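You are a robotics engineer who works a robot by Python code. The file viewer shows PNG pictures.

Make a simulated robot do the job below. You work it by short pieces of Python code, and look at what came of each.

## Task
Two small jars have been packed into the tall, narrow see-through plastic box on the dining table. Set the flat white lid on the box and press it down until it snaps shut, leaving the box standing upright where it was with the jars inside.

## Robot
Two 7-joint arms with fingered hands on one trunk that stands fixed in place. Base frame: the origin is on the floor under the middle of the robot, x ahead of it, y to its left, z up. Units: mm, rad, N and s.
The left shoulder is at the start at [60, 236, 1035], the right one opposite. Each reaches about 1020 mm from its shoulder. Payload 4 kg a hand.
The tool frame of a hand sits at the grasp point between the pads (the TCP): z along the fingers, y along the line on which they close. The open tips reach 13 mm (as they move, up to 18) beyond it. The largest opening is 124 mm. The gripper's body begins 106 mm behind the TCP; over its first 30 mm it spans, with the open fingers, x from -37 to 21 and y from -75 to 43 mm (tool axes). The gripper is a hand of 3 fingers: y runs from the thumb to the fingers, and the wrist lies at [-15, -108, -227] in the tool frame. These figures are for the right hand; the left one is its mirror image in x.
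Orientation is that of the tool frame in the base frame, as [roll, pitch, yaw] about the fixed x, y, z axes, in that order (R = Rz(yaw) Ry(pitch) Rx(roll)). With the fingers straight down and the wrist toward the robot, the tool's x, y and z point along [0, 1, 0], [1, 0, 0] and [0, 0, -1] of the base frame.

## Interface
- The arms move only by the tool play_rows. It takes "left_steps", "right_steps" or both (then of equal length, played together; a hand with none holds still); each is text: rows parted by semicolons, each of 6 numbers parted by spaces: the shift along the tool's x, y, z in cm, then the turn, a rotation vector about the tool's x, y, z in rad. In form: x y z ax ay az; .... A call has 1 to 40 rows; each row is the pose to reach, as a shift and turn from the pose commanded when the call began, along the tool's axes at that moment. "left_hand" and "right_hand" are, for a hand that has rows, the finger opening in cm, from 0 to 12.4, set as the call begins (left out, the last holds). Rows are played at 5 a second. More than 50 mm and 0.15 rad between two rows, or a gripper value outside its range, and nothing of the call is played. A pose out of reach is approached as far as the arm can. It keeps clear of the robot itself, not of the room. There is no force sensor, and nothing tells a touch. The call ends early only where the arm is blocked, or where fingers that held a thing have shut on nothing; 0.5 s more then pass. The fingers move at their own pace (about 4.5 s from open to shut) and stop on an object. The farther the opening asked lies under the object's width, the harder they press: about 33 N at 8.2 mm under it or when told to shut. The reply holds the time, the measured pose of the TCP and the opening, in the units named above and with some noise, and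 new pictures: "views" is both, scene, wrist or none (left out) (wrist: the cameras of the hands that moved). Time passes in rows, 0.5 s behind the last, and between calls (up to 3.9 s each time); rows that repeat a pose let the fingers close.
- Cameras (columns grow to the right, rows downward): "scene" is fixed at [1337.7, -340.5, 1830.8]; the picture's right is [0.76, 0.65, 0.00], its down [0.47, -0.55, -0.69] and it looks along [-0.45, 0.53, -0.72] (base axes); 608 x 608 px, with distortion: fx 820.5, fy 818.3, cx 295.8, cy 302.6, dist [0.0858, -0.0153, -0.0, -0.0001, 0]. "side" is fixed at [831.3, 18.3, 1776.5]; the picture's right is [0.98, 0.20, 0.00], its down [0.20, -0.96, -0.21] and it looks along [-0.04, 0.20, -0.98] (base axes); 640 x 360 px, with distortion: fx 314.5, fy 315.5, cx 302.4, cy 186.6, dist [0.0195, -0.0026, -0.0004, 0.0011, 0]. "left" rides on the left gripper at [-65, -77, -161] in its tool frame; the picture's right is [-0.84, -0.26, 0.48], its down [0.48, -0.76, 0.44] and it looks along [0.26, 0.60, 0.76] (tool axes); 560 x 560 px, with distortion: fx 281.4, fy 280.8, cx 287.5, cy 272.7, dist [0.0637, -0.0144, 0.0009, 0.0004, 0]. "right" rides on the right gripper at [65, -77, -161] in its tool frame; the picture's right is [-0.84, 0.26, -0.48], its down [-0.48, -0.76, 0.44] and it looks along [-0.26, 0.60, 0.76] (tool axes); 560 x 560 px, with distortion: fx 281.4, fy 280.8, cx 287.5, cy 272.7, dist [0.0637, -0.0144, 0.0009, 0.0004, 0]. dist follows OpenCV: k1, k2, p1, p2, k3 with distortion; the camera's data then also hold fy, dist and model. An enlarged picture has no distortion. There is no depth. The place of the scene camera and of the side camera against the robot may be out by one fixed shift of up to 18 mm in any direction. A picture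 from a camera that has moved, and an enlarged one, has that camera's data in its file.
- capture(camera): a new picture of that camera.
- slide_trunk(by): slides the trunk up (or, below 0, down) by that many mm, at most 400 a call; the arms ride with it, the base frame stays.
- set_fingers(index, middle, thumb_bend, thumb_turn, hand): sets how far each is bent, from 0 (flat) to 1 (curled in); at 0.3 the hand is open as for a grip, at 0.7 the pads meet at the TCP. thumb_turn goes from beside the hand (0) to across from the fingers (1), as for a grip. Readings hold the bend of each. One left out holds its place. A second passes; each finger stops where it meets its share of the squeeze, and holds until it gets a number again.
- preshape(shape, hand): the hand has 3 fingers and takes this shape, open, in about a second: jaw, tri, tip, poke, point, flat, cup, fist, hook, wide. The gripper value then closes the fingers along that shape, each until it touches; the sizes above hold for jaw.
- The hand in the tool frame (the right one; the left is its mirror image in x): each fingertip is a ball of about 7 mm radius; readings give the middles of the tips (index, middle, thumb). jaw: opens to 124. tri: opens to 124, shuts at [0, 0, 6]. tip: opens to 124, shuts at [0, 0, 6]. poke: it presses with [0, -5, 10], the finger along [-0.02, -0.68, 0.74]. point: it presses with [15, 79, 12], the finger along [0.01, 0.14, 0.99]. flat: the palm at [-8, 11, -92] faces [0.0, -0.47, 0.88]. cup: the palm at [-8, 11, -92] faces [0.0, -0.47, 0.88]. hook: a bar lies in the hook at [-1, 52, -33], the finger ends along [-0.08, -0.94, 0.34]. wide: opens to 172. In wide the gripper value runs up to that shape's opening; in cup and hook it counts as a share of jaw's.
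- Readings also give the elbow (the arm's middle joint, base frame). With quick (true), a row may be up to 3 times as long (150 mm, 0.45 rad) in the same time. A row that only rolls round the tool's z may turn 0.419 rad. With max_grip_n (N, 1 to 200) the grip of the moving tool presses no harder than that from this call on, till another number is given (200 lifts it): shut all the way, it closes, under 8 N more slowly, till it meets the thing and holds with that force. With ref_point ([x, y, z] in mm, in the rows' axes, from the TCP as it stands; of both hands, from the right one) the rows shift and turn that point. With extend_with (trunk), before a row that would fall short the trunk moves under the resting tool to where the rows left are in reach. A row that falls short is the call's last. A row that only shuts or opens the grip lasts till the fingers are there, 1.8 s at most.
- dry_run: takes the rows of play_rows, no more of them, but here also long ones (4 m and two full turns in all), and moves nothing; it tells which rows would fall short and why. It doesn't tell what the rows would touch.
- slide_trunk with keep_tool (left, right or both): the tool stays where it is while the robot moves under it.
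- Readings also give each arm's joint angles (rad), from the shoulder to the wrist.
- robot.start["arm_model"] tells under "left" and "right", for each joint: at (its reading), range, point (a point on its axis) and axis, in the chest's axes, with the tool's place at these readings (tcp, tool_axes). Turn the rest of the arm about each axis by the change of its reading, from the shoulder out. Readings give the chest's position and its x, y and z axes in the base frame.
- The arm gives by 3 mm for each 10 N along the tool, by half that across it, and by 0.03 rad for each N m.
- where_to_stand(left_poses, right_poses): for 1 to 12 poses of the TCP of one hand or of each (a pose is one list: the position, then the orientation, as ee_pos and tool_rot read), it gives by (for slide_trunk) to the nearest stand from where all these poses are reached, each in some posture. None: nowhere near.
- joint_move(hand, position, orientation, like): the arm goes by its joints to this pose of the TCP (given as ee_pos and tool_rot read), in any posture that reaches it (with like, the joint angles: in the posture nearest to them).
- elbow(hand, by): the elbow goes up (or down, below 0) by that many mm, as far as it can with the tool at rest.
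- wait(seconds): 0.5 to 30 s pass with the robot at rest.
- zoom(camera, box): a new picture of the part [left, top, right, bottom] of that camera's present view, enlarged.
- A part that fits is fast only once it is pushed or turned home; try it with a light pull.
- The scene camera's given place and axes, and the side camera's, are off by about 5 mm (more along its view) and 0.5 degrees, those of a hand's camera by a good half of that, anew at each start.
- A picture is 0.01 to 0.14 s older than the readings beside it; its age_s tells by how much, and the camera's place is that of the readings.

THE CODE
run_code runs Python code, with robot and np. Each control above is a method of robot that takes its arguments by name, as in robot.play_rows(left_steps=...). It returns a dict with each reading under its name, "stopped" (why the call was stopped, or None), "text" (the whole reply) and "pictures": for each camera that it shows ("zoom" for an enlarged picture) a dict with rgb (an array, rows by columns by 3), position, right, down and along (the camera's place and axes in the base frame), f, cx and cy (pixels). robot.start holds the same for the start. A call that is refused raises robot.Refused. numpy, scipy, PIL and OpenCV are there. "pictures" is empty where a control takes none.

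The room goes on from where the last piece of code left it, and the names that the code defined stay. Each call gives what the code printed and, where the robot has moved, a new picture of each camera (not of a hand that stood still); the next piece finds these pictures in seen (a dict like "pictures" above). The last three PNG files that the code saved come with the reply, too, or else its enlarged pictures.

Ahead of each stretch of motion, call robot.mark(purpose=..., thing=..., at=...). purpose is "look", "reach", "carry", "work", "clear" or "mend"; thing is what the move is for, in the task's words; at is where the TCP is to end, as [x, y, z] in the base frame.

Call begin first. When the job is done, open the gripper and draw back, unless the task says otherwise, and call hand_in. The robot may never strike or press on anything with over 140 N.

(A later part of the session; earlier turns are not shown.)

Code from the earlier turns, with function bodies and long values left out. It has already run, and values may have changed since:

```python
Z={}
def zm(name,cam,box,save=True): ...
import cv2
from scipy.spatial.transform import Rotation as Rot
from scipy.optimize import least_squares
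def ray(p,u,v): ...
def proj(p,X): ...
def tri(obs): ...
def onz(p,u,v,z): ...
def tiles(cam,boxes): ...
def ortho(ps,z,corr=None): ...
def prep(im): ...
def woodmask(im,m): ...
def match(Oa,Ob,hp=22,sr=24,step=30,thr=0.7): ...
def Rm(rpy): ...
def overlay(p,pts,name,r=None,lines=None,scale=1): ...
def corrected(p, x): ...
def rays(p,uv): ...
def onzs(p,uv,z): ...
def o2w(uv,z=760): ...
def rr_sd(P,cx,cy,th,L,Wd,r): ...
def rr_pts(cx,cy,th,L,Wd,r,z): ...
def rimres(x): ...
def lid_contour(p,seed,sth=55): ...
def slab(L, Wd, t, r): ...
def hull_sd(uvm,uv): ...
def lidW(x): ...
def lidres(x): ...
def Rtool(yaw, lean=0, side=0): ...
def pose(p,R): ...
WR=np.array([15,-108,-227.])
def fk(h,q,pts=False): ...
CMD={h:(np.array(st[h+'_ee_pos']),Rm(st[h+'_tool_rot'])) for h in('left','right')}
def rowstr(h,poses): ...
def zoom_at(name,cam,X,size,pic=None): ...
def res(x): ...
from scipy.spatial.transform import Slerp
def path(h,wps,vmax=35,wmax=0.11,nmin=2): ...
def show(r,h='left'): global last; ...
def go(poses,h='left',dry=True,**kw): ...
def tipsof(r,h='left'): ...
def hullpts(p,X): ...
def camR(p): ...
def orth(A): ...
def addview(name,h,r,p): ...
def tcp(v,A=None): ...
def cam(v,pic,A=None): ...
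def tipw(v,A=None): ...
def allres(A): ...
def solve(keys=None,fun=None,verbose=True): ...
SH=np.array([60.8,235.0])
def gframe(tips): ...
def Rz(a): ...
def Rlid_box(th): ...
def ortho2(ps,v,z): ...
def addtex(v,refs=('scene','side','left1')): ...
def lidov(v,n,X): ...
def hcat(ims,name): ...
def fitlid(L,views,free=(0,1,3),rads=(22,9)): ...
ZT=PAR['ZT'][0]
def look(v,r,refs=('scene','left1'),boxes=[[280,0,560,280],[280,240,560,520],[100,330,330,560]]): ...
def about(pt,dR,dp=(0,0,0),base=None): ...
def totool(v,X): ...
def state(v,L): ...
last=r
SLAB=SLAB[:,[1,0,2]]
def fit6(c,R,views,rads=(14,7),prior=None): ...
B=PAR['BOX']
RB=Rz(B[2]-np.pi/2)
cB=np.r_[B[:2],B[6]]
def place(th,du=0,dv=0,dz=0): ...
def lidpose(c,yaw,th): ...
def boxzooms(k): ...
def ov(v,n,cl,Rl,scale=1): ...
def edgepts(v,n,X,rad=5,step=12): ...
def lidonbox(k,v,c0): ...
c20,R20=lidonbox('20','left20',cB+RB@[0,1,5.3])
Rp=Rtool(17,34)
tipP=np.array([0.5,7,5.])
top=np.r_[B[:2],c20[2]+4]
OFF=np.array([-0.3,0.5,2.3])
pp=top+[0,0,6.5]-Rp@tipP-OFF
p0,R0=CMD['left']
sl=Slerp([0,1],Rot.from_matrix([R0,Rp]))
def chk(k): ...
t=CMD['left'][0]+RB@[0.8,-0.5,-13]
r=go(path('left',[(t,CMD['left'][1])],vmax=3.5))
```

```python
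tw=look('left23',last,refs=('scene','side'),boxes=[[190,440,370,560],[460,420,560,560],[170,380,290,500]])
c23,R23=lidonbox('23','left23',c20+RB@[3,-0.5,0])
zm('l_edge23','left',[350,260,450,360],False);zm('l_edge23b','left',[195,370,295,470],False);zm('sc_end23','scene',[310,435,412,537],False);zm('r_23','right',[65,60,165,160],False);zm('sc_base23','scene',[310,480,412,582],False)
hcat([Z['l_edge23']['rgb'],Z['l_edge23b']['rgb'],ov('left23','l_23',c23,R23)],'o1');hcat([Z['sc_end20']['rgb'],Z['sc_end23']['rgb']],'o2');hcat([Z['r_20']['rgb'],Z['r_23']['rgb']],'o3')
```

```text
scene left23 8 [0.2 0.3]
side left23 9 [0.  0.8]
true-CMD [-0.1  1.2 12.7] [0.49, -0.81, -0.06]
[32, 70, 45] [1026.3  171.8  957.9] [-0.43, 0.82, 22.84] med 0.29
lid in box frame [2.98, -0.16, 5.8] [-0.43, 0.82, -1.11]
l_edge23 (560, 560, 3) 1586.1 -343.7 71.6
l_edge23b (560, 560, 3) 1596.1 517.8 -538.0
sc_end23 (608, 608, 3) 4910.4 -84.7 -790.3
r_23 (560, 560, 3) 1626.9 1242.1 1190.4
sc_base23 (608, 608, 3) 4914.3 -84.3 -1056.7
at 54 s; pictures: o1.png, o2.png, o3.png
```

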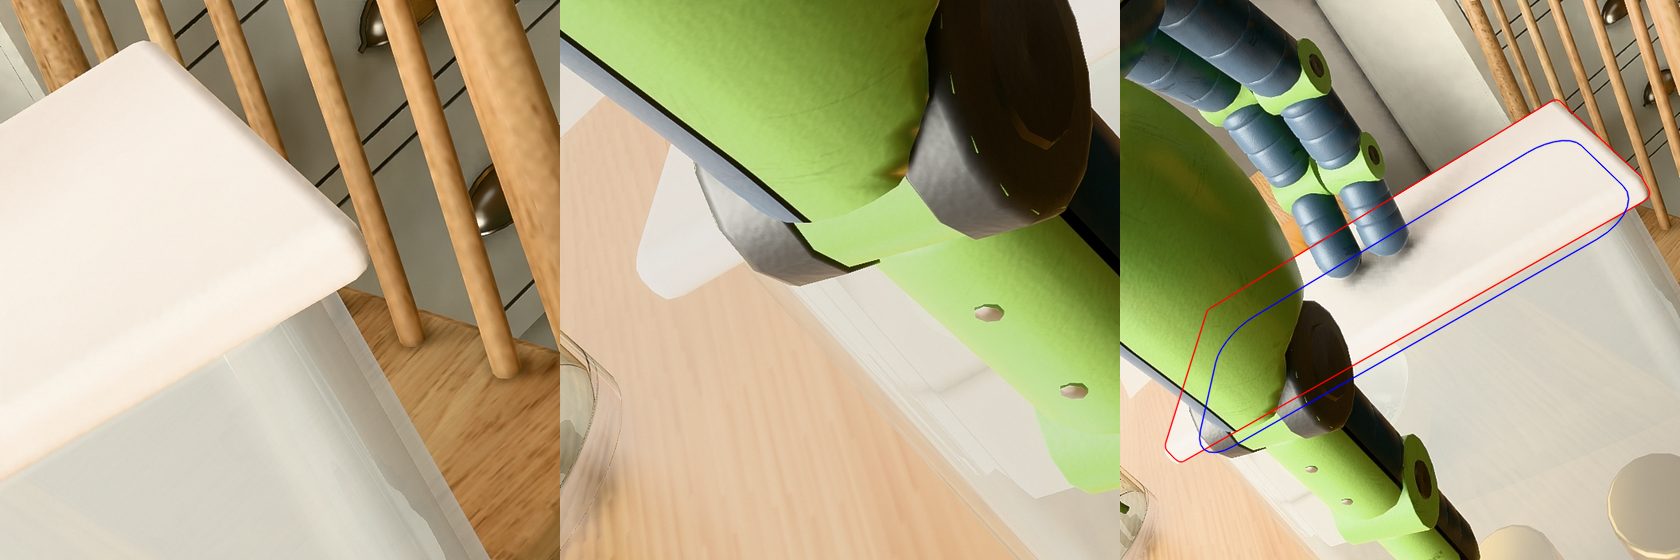

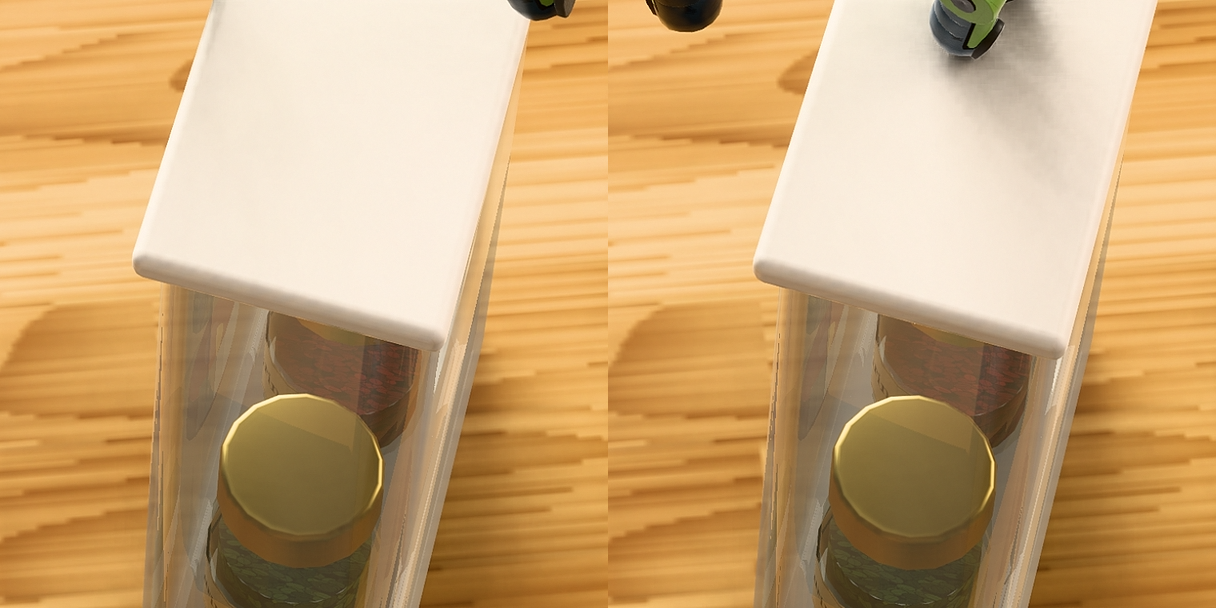

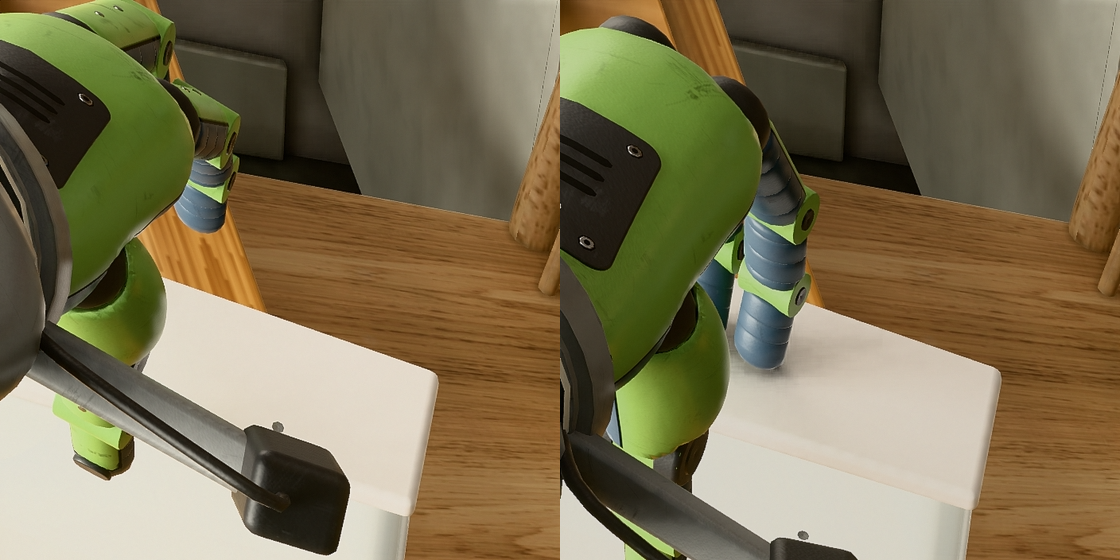

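```python
t=CMD['left'][0]+RB@[-5.5,0.5,-7.5]
robot.mark(purpose='work',thing='flat white lid',at=t.round().tolist())
r=go(path('left',[(t,CMD['left'][1])],vmax=3.5))
print((tipsof(last)-c20)@RB);chk('24')
LB2=[[190,440,370,560],[460,420,560,560],[170,380,290,500]]
tw=look('left24',last,refs=('scene','side'),boxes=LB2);c24,R24=lidonbox('24','left24',c20)
```

```text
t 55.9 stopped None | tcp [1010.3  167.1  966.4] err [ 1.3  2.4 17.7] rot err(deg) [0.64, -1.31, -0.26]
 bend [0.71, 0.69, 0.32, 0.99] w 61.6 tips [[-6.6, 7.6, 1.9], [8.8, 8.9, 3.9], [2.1, -69.3, 2.5]]
 tipsW [[1019.2, 162.9, 969.2], [1016.9, 178.3, 968.4], [957.0, 153.4, 924.2]] reach 747.0 q [-0.468, 1.639, -1.395, 0.717, 0.103, 0.131, 1.058] elbow [432.2, 89.8, 1160.7] chest [1.9, -0.1, 1143.7]
[[ -6.9  -5.8  11. ]
 [ -2.7   9.2  10.2]
 [-67.6  10.8 -34.1]]
sc_24 (608, 608, 3) 3765.4 -35.5 -318.6
sd_24 (358, 640, 3) 1617.0 -90.8 84.8
l_24 (560, 560, 3) 665.4 228.6 114.6
scb_24 (608, 608, 3) 2094.6 115.2 -95.5
[77, 44] [1022.2  169.1  957.7] [-0.18, -0.08, 22.97] med 0.24
lid in box frame [-1.91, -0.87, 5.59] [-0.18, -0.08, -0.98]
scene left24 11 [-1.  -0.9]
side left24 11 [-1.  -0.8]
true-CMD [ 1.4  1.2 17.6] [0.55, -1.44, -0.23]
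[34, 77, 44] [1022.1  169.7  956.5] [0.05, -0.66, 23.18] med 0.21
lid in box frame [-1.7, -0.38, 4.45] [0.05, -0.66, -0.76]
at 56 s; pictures: scene, left, side, o1.png
```

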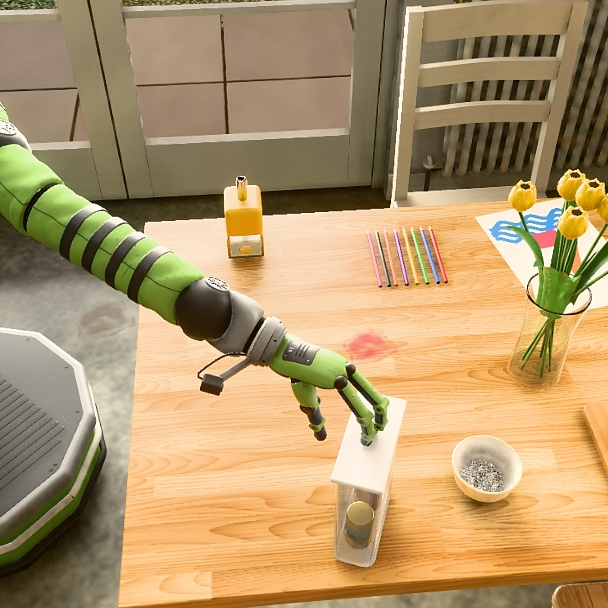

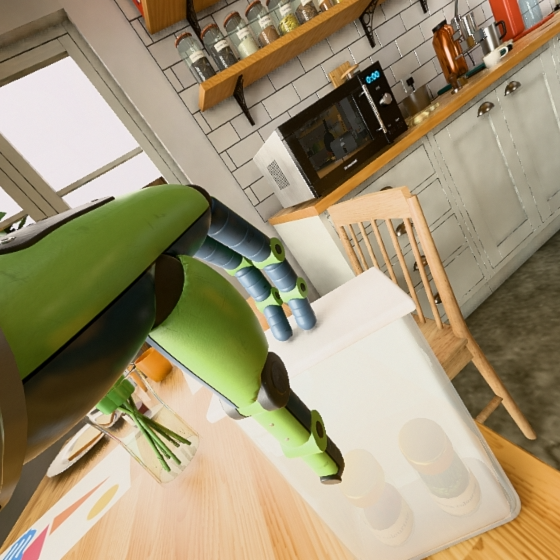

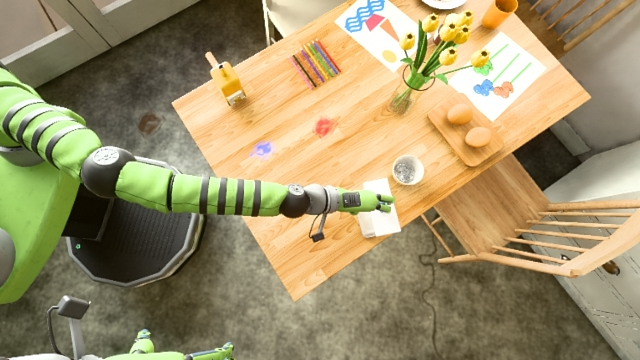

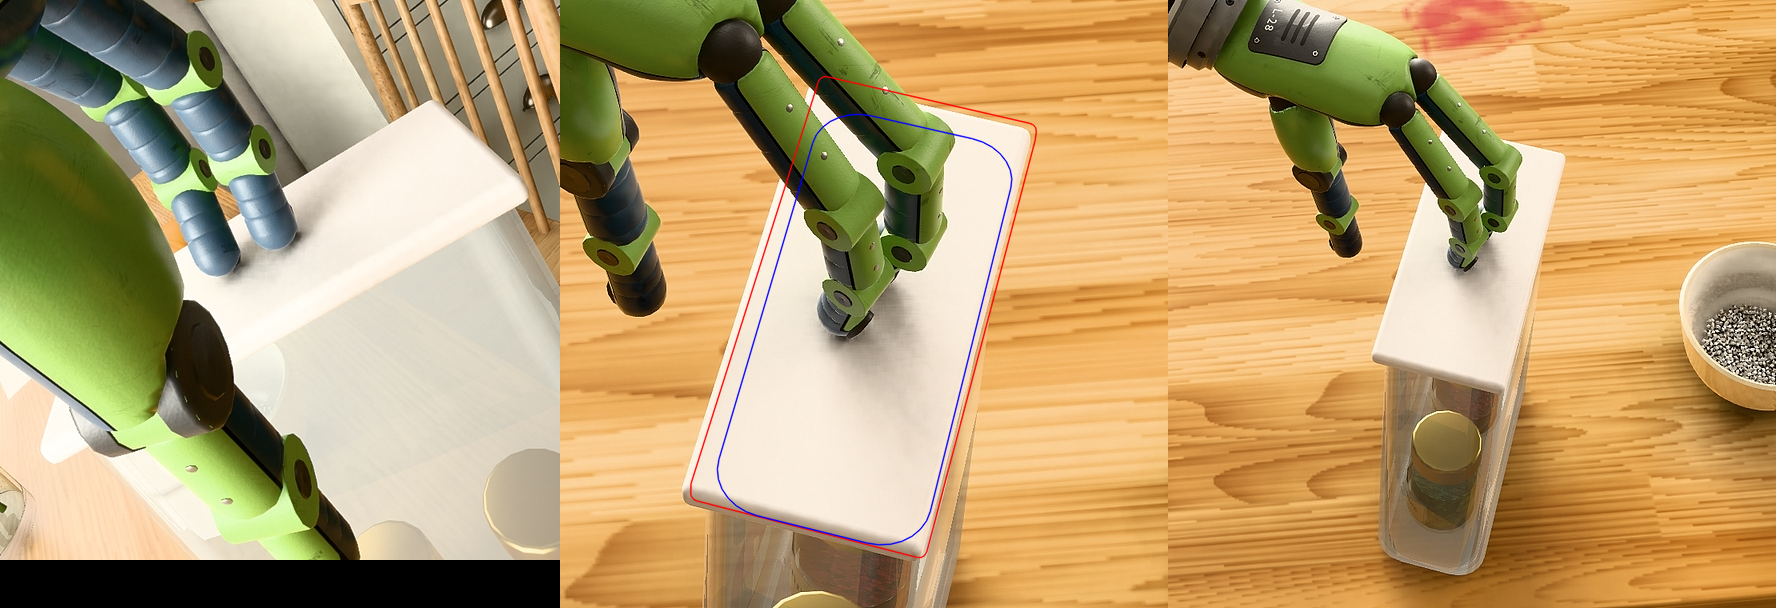

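```python
p0,R0=CMD['left']
robot.mark(purpose='clear',thing='flat white lid',at=(p0+RB@[4,0,30]).round().tolist())
r=go(path('left',[(p0+RB@[3.5,0,9],R0),(p0+RB@[4.5,0,18],R0),(p0+RB@[4.5,0,30],R0)],vmax=5))
print((tipsof(last)-c20)@RB);chk('25')
tw=look('left25',last,refs=('scene','side'),boxes=LB2);c25,R25=lidonbox('25','left25',c20)
zm('sc_end25','scene',[310,435,412,537],False);zm('r_25','right',[65,60,165,160],False);zm('sc_base25','scene',[310,480,412,582],False)
hcat([Z['sc_end20']['rgb'],Z['sc_end25']['rgb'],cv2.absdiff(Z['sc_end20']['rgb'],Z['sc_end25']['rgb'])*2],'o2');hcat([Z['r_20']['rgb'],Z['r_25']['rgb'],cv2.absdiff(Z['r_20']['rgb'],Z['r_25']['rgb'])],'o3')
```

```text
t 58.5 stopped None | tcp [1013.1  166.9  980.2] err [0.  0.3 1.5] rot err(deg) [0.15, -0.09, -0.09]
 bend [0.69, 0.69, 0.32, 0.99] w 63.8 tips [[-7.9, 8.9, 5.1], [9.1, 9.1, 5.1], [2.1, -69.3, 2.5]]
 tipsW [[1025.2, 162.3, 981.0], [1020.4, 178.6, 981.1], [958.9, 152.7, 939.3]] reach 751.2 q [-0.464, 1.588, -1.328, 0.709, 0.087, 0.159, 0.997] elbow [430.1, 94.1, 1180.4] chest [2.0, -0.0, 1142.6]
[[ -1.6  -8.8  22.7]
 [  0.6   8.1  22.8]
 [-66.1   9.3 -19. ]]
sc_25 (608, 608, 3) 3765.4 -35.5 -318.6
sd_25 (358, 640, 3) 1617.0 -90.8 84.8
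l_25 (560, 560, 3) 665.4 228.6 114.6
scb_25 (608, 608, 3) 2094.6 115.2 -95.5
[79, 42] [1023.5  169.8  957.6] [-0.17, 0.3, 23.06] med 0.3
lid in box frame [-0.44, -0.79, 5.5] [-0.17, 0.3, -0.89]
scene left25 10 [-0.1  1. ]
side left25 11 [0.  1.1]
true-CMD [-0.5 -0.2  1.6] [0.19, -0.13, -0.03]
[37, 76, 42] [1023.3  169.8  957.3] [-0.12, -0.24, 23.0] med 0.22
lid in box frame [-0.56, -0.76, 5.19] [-0.12, -0.24, -0.94]
sc_end25 (608, 608, 3) 4910.4 -84.7 -790.3
r_25 (560, 560, 3) 1626.9 1242.1 1190.4
sc_base25 (608, 608, 3) 4914.3 -84.3 -1056.7
at 59 s; pictures: scene, left, side, o1.png, o2.png, o3.png
```

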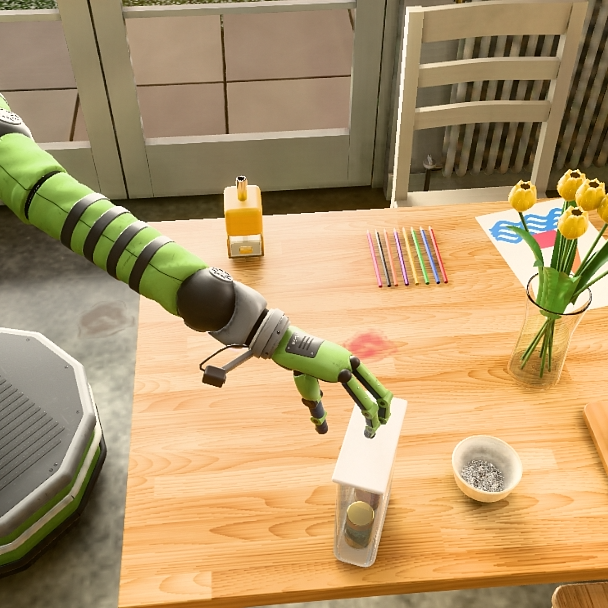

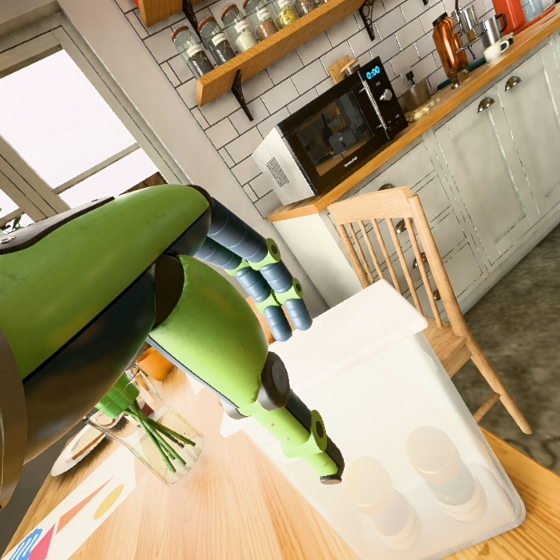

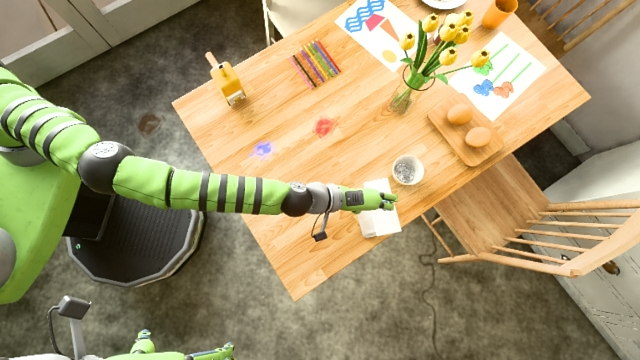

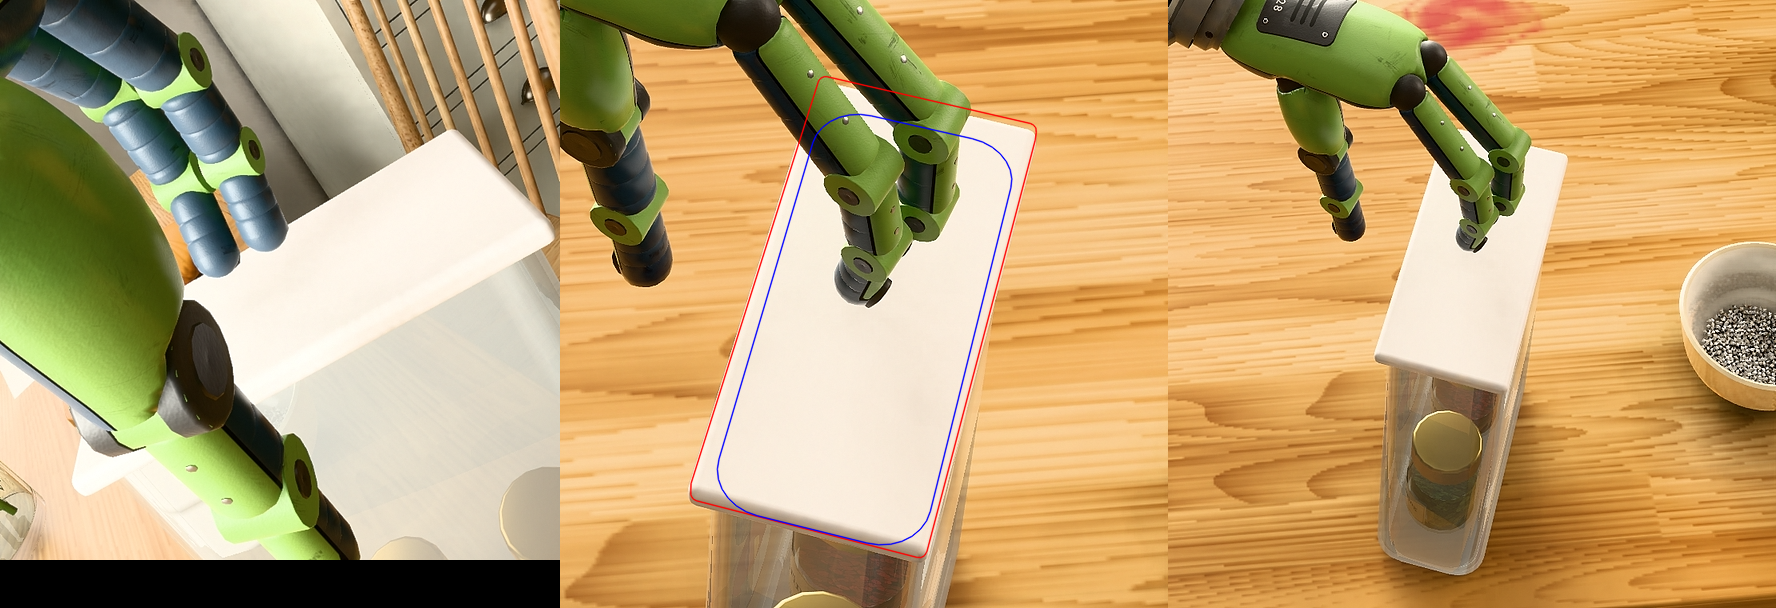

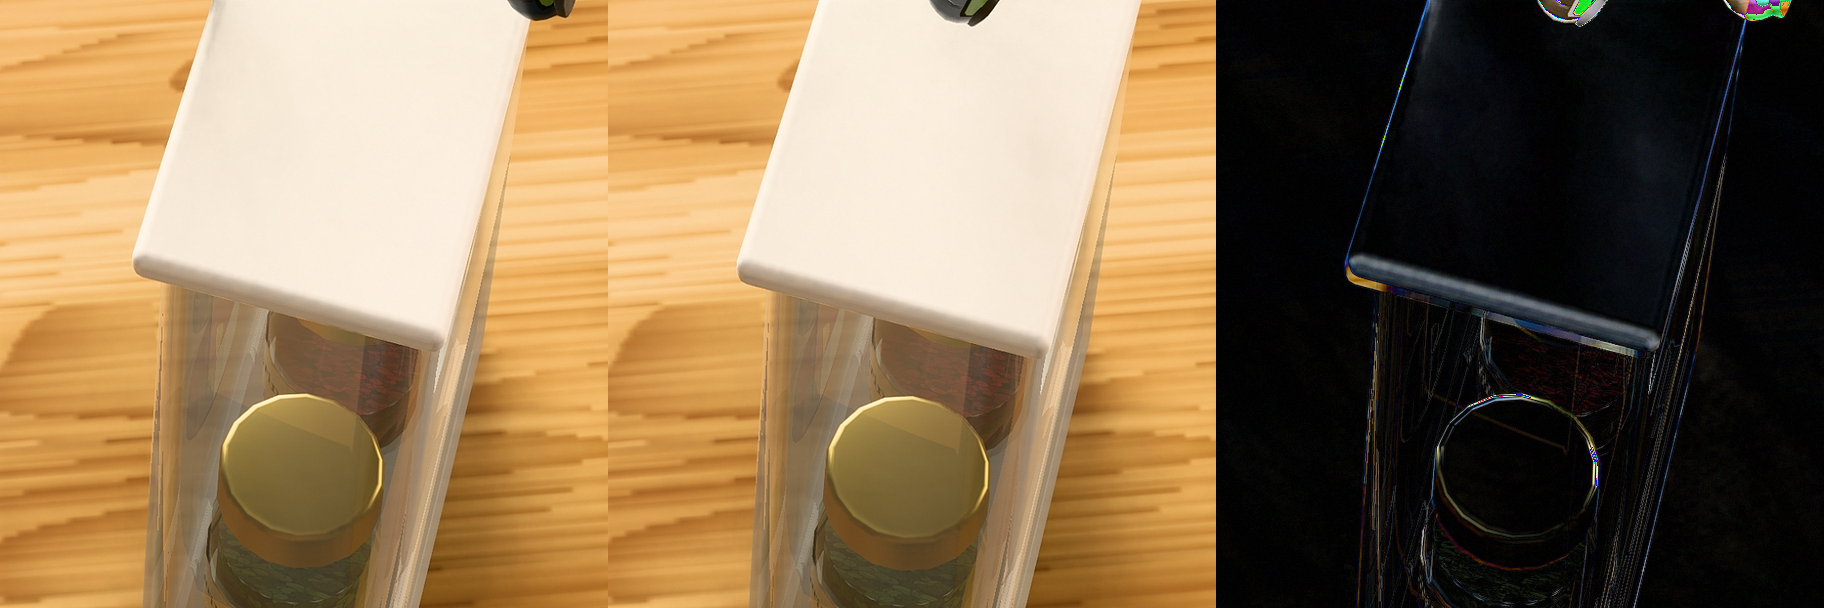

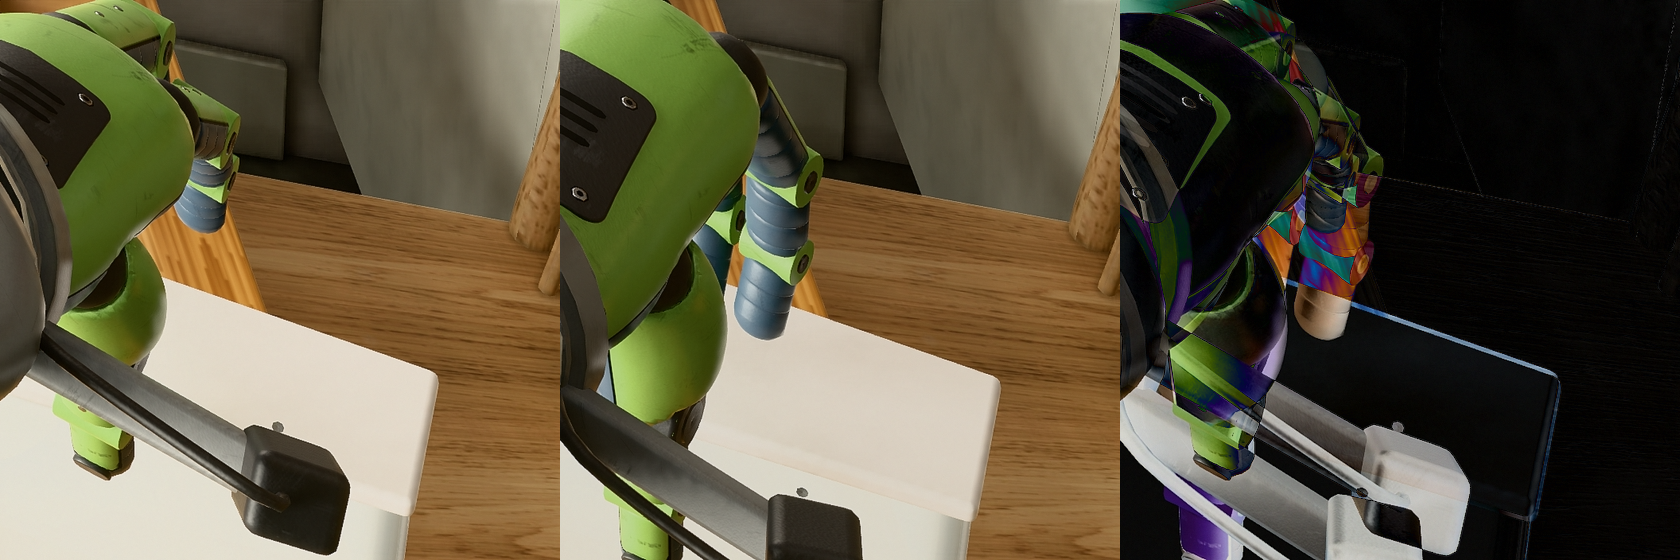

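```python
Rt=Rtool(17,50);th=np.array(last['left_fingertips'][2]);OFF=np.array([-0.4,0,1.5])
def thumb_at(u,v,z,R=Rt): return (np.r_[B[:2],0]+RB@[u,v,z]-R@th-OFF,R)
e=thumb_at(-36.5,0,952.3)
robot.mark(purpose='work',thing='flat white lid',at=e[0].round().tolist())
ps=path('left',[thumb_at(-54,4,945,Rtool(17,44)),thumb_at(-39.5,0,947.3)],vmax=12,wmax=0.05)+[thumb_at(-38.3,0,947.8),thumb_at(-37.5,0,949.2),thumb_at(-37,0,950.8),e]
print(min((p+R@np.array(last['left_fingertips'][0]))[2] for p,R in ps),max(np.linalg.norm(p+R@WR-[*SH,1144]) for p,R in ps))
r=go(ps)
zm('sc_26','scene',[310,372,430,505],False);zm('sd_26','side',[350,170,415,240],False);zm('l_26','left',[225,320,465,560],False);zm('sc_end26','scene',[310,435,412,537],False)
c26,R26=lidonbox('26',None,c25+RB@[2.5,0,0.3]);print((tipsof(last)-c26)@RB)
hcat([Z['sc_end25']['rgb'],Z['sc_end26']['rgb'],cv2.absdiff(Z['sc_end25']['rgb'],Z['sc_end26']['rgb'])],'o2');hcat([Z['l_26']['rgb'],ov('scene','sc_26',c25,R25)],'o1')
```

```text
981.0666493477222 749.5854655430489
t 61.5 stopped None | tcp [1032.   167.7 1006.9] err [0.  1.4 1.4] rot err(deg) [0.03, -0.11, 0.2]
 bend [0.69, 0.69, 0.32, 0.99] w 62.5 tips [[-7.9, 8.9, 5.1], [9.1, 9.1, 5.1], [1.8, -68.0, 2.4]]
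 tipsW [[1043.5, 163.0, 1010.5], [1038.6, 179.3, 1010.6], [991.6, 157.1, 953.2]] reach 749.0 q [-0.452, 1.876, -1.99, 0.731, 0.304, 0.094, 1.443] elbow [419.9, 74.5, 1092.3] chest [1.9, -0.1, 1142.6]
sc_26 (608, 608, 3) 3765.4 -35.5 -318.6
sd_26 (358, 640, 3) 1617.0 -90.8 84.8
l_26 (560, 560, 3) 669.4 147.8 -94.1
sc_end26 (608, 608, 3) 4910.4 -84.7 -790.3
[73, 17] [1028.1  171.8  959.8] [-0.01, 5.91, 23.26] med 0.3
lid in box frame [4.66, -0.81, 7.66] [-0.01, 5.91, -0.69]
[[ 10.5 -14.3  50.7]
 [ 12.6   2.5  50.9]
 [-39.4   1.3  -6.6]]
at 63 s; pictures: scene, left, side, o2.png, o1.png
```

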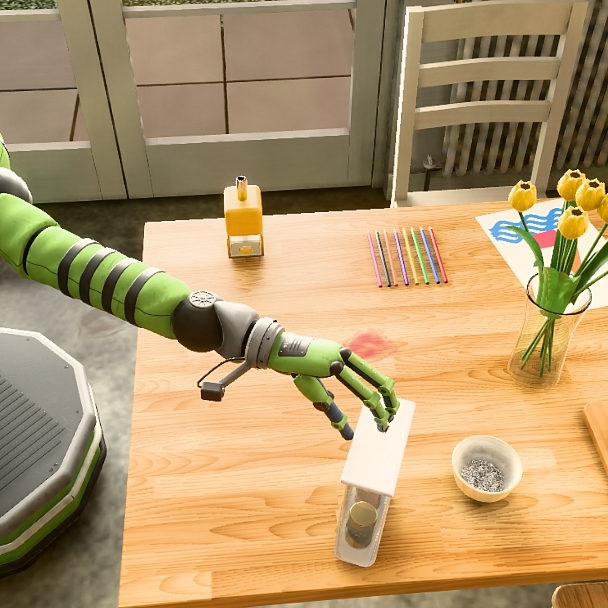

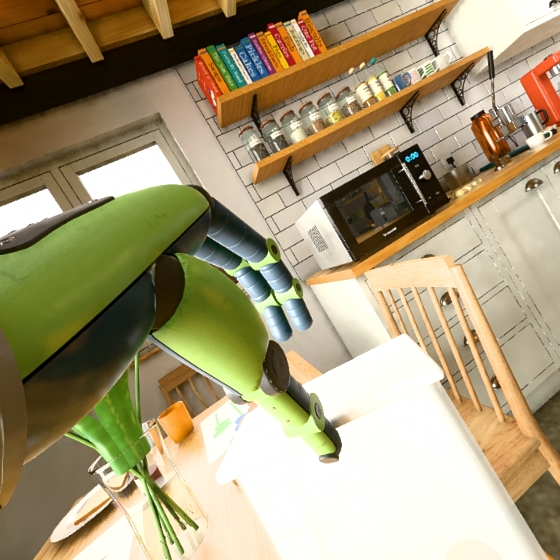

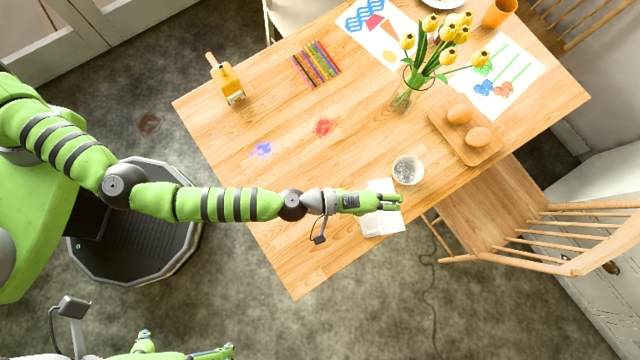

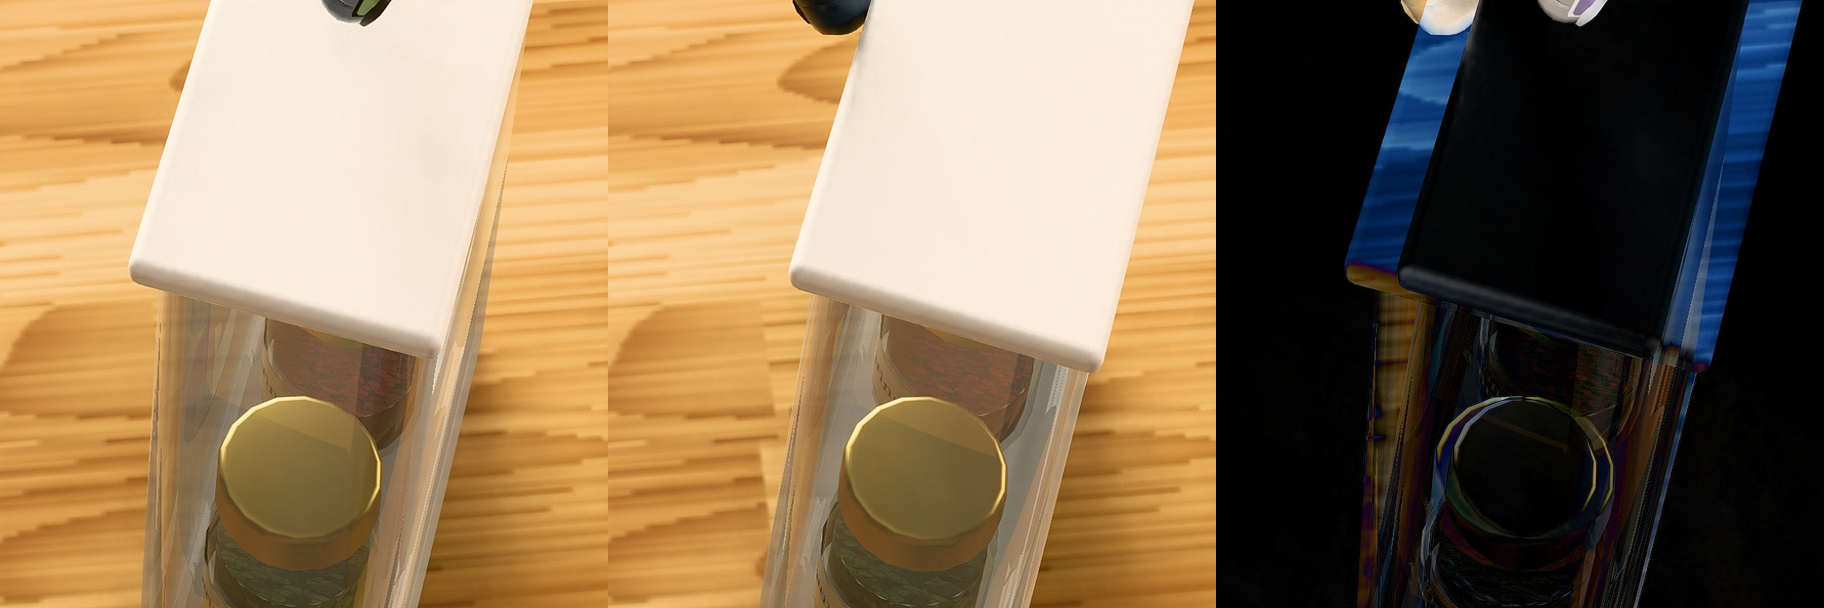

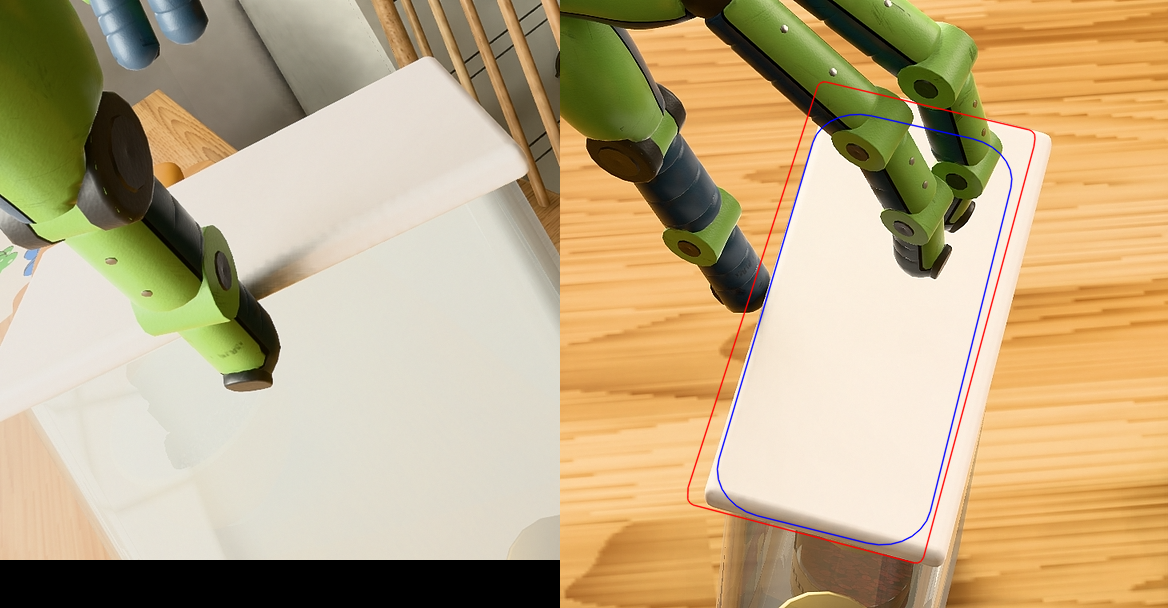

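```python
p0,R0=CMD['left']
ds=[0.5,1.3,2.3,3.4,4.6,6,8,11,16,24,34,44,52,56]
robot.mark(purpose='clear',thing='plastic box with its lid',at=(p0+RB@[-56,0,-1.5]).round().tolist())
r=go([(p0+RB@[-d,0,-min(1.5,d*0.4)],R0) for d in ds],dry=False,left_hand=12.4)
zm('sc_27','scene',[310,372,430,505],False);zm('sd_27','side',[350,170,415,240],False);zm('l_27','left',[190,240,470,520],False);zm('sc_end27','scene',[310,435,412,537],False);zm('sc_base27','scene',[310,480,412,582],False);zm('r_27','right',[65,60,165,160],False)
c27,R27=lidonbox('27',None,c25)
hcat([Z['sc_end25']['rgb'],Z['sc_end27']['rgb'],cv2.absdiff(Z['sc_end25']['rgb'],Z['sc_end27']['rgb'])],'o2');hcat([Z['l_27']['rgb'],ov('scene','sc_27',c25,R25),Z['r_27']['rgb']],'o1')
hcat([Z['sc_base']['rgb'],Z['sc_base27']['rgb']],'o3')
```

```text
t 70.0 stopped None | tcp [ 980.1  146.4 1006.5] err [-0.7  2.8  2.5] rot err(deg) [0.03, -0.11, 0.2]
 bend [0.3, 0.3, 0.17, 0.98] w 117.2 tips [[-8.3, 69.0, 4.7], [8.9, 68.9, 5.0], [-0.5, -69.4, 1.9]]
 tipsW [[1028.3, 152.6, 1056.4], [1023.3, 169.1, 1056.2], [939.1, 133.2, 952.0]] reach 702.4 q [-0.67, 1.92, -1.847, 1.077, 0.283, -0.045, 1.396] elbow [378.1, -0.4, 1097.6] chest [1.8, -0.2, 1142.6]
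sc_27 (608, 608, 3) 3765.4 -35.5 -318.6
sd_27 (358, 640, 3) 1617.0 -90.8 84.8
l_27 (560, 560, 3) 573.1 197.0 70.9
sc_end27 (608, 608, 3) 4910.4 -84.7 -790.3
sc_base27 (608, 608, 3) 4914.3 -84.3 -1056.7
r_27 (560, 560, 3) 1626.9 1242.1 1190.4
[79, 47] [1023.6  170.   957.3] [-0.15, -0.6, 22.97] med 0.29
lid in box frame [-0.27, -0.69, 5.22] [-0.15, -0.6, -0.97]
at 72 s; pictures: scene, left, side, o2.png, o1.png, o3.png
```

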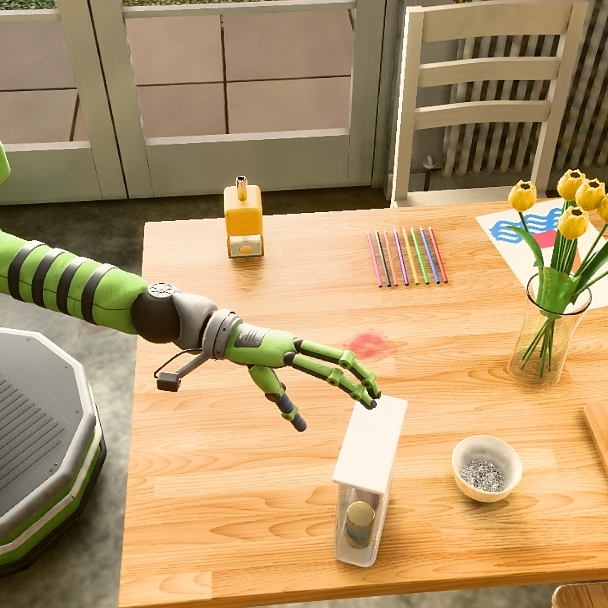

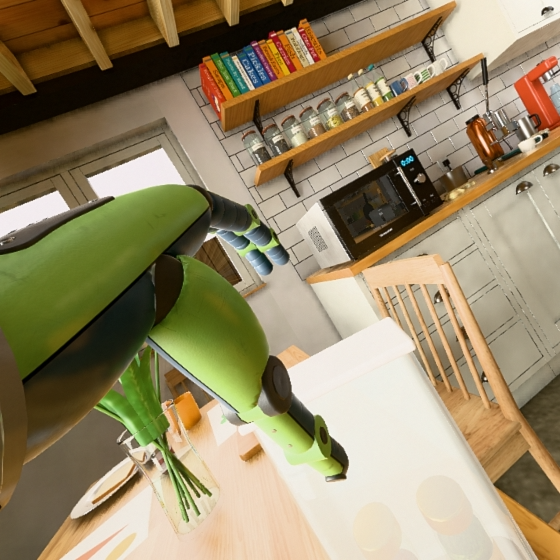

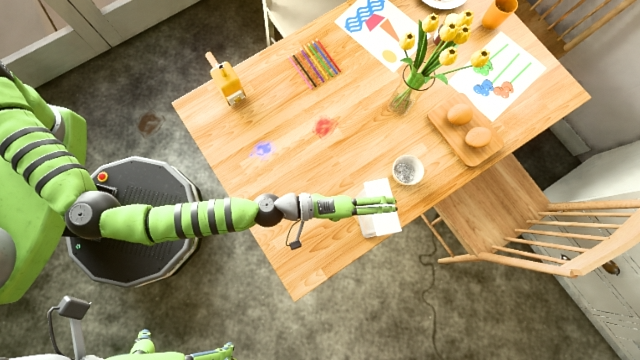

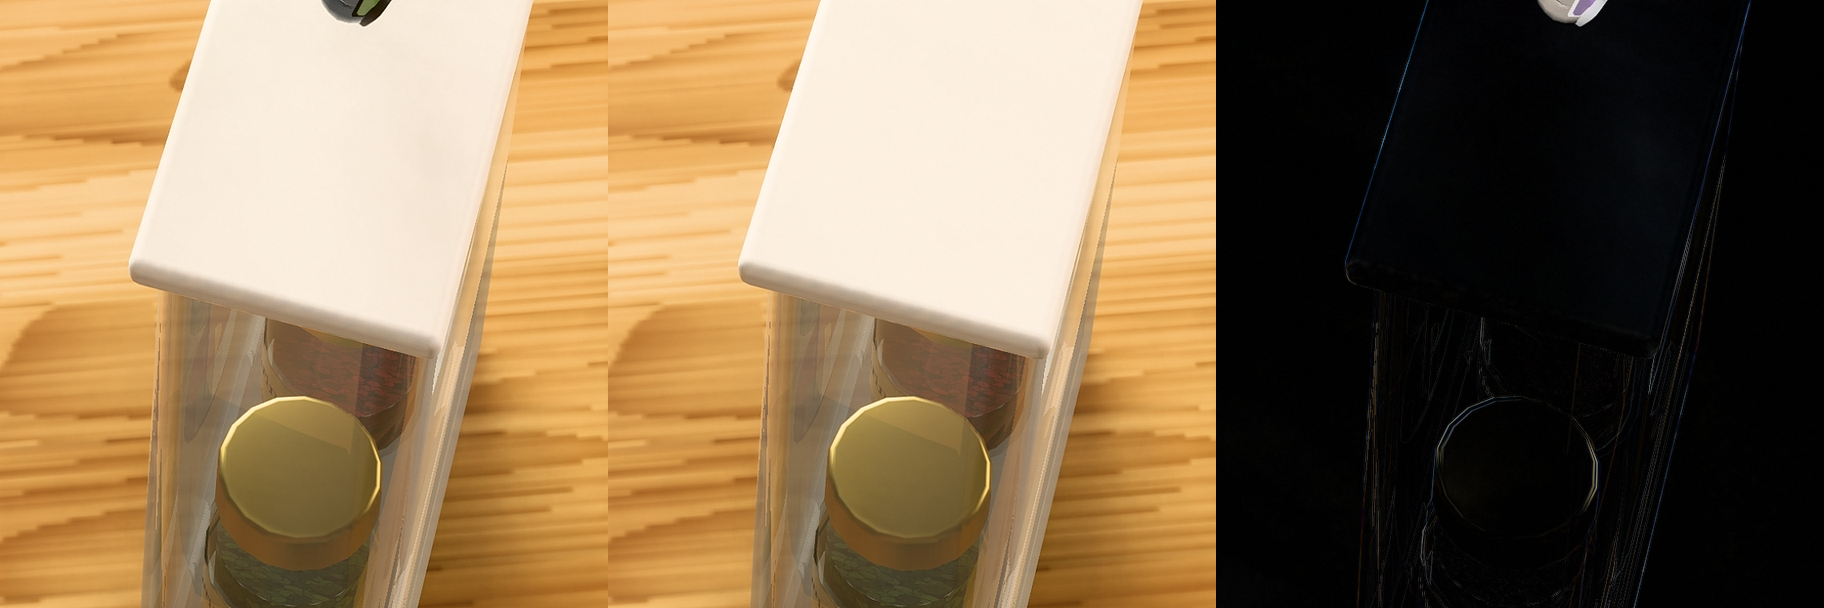

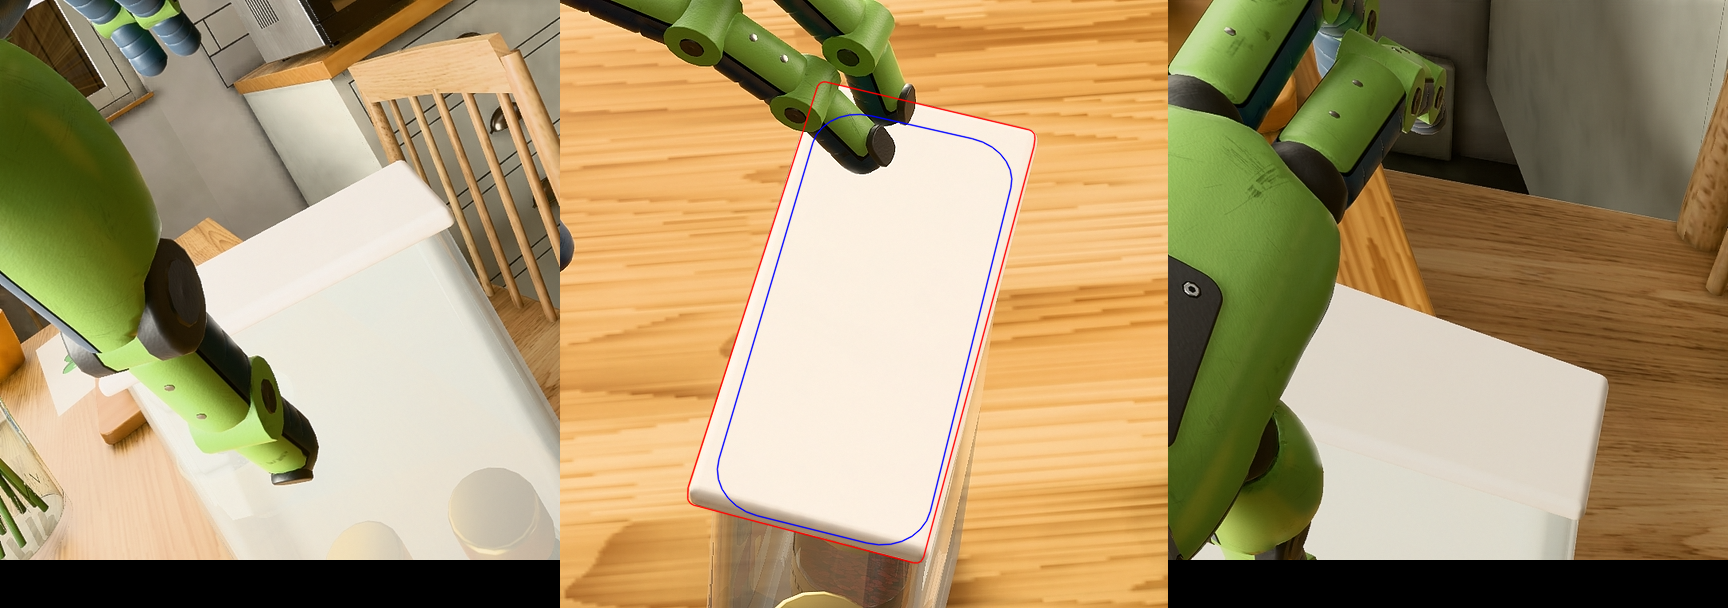

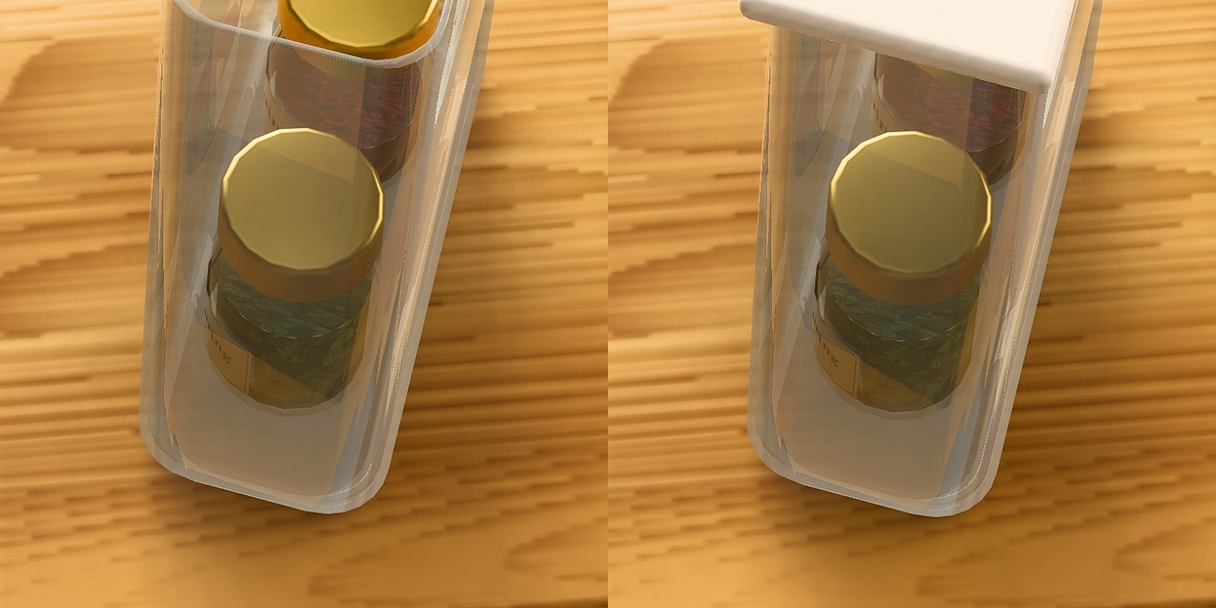

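```python
def model(a,b):
    X=SLAB@R25.T+c25
    h=cB+RB@[29,0,1];X=(X-h)@Rot.from_rotvec(RB@[0,np.radians(b),0]).as_matrix().T+h
    g=np.r_[B[:2],ZT]+RB@[27,0,0];return (X-g)@Rot.from_rotvec(RB@[0,np.radians(a),0]).as_matrix().T+g
for n,a0 in [('sc_25',0),('sc_end25',0),('sc_26',1.3),('sc_end26',2.9),('sc_end27',0)]:
    for b0 in (0,3):
        x=np.array([a0,b0],float);q=cam('scene',Z[n])
        for rad in (12,6,4):
            uv=edgepts('scene',n,model(*x),rad);S=least_squares(lambda x:hull_sd(proj(q,model(*x)),uv),x+1e-3,loss='cauchy',f_scale=2);x=S.x
        print(n,'box tilt, lid hinge (deg)',np.round(x,2).tolist(),len(uv),round(np.median(abs(S.fun)),2))
enh=lambda im:cv2.resize(np.clip((im.astype(float)-160)*3.2,0,255).astype(np.uint8),None,fx=2.5,fy=2.5,interpolation=cv2.INTER_CUBIC)
hcat([enh(Z['l_26']['rgb'][40:340,260:560]),enh(Z['l_27']['rgb'][110:410,190:490])],'o1')
```

```text
sc_25 box tilt, lid hinge (deg) [0.08, 2.33] 78 1.53
sc_25 box tilt, lid hinge (deg) [0.08, 2.35] 78 1.51
sc_end25 box tilt, lid hinge (deg) [0.24, 0.31] 51 0.62
sc_end25 box tilt, lid hinge (deg) [0.24, 0.28] 51 0.59
sc_26 box tilt, lid hinge (deg) [1.41, 1.23] 69 1.65
sc_26 box tilt, lid hinge (deg) [1.4, 1.28] 70 1.73
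sc_end26 box tilt, lid hinge (deg) [3.28, 0.24] 41 0.55
sc_end26 box tilt, lid hinge (deg) [3.29, 0.23] 40 0.49
sc_end27 box tilt, lid hinge (deg) [0.3, 0.85] 52 1.1
sc_end27 box tilt, lid hinge (deg) [0.31, 0.81] 51 0.81
at 72 s; pictures: o1.png
```

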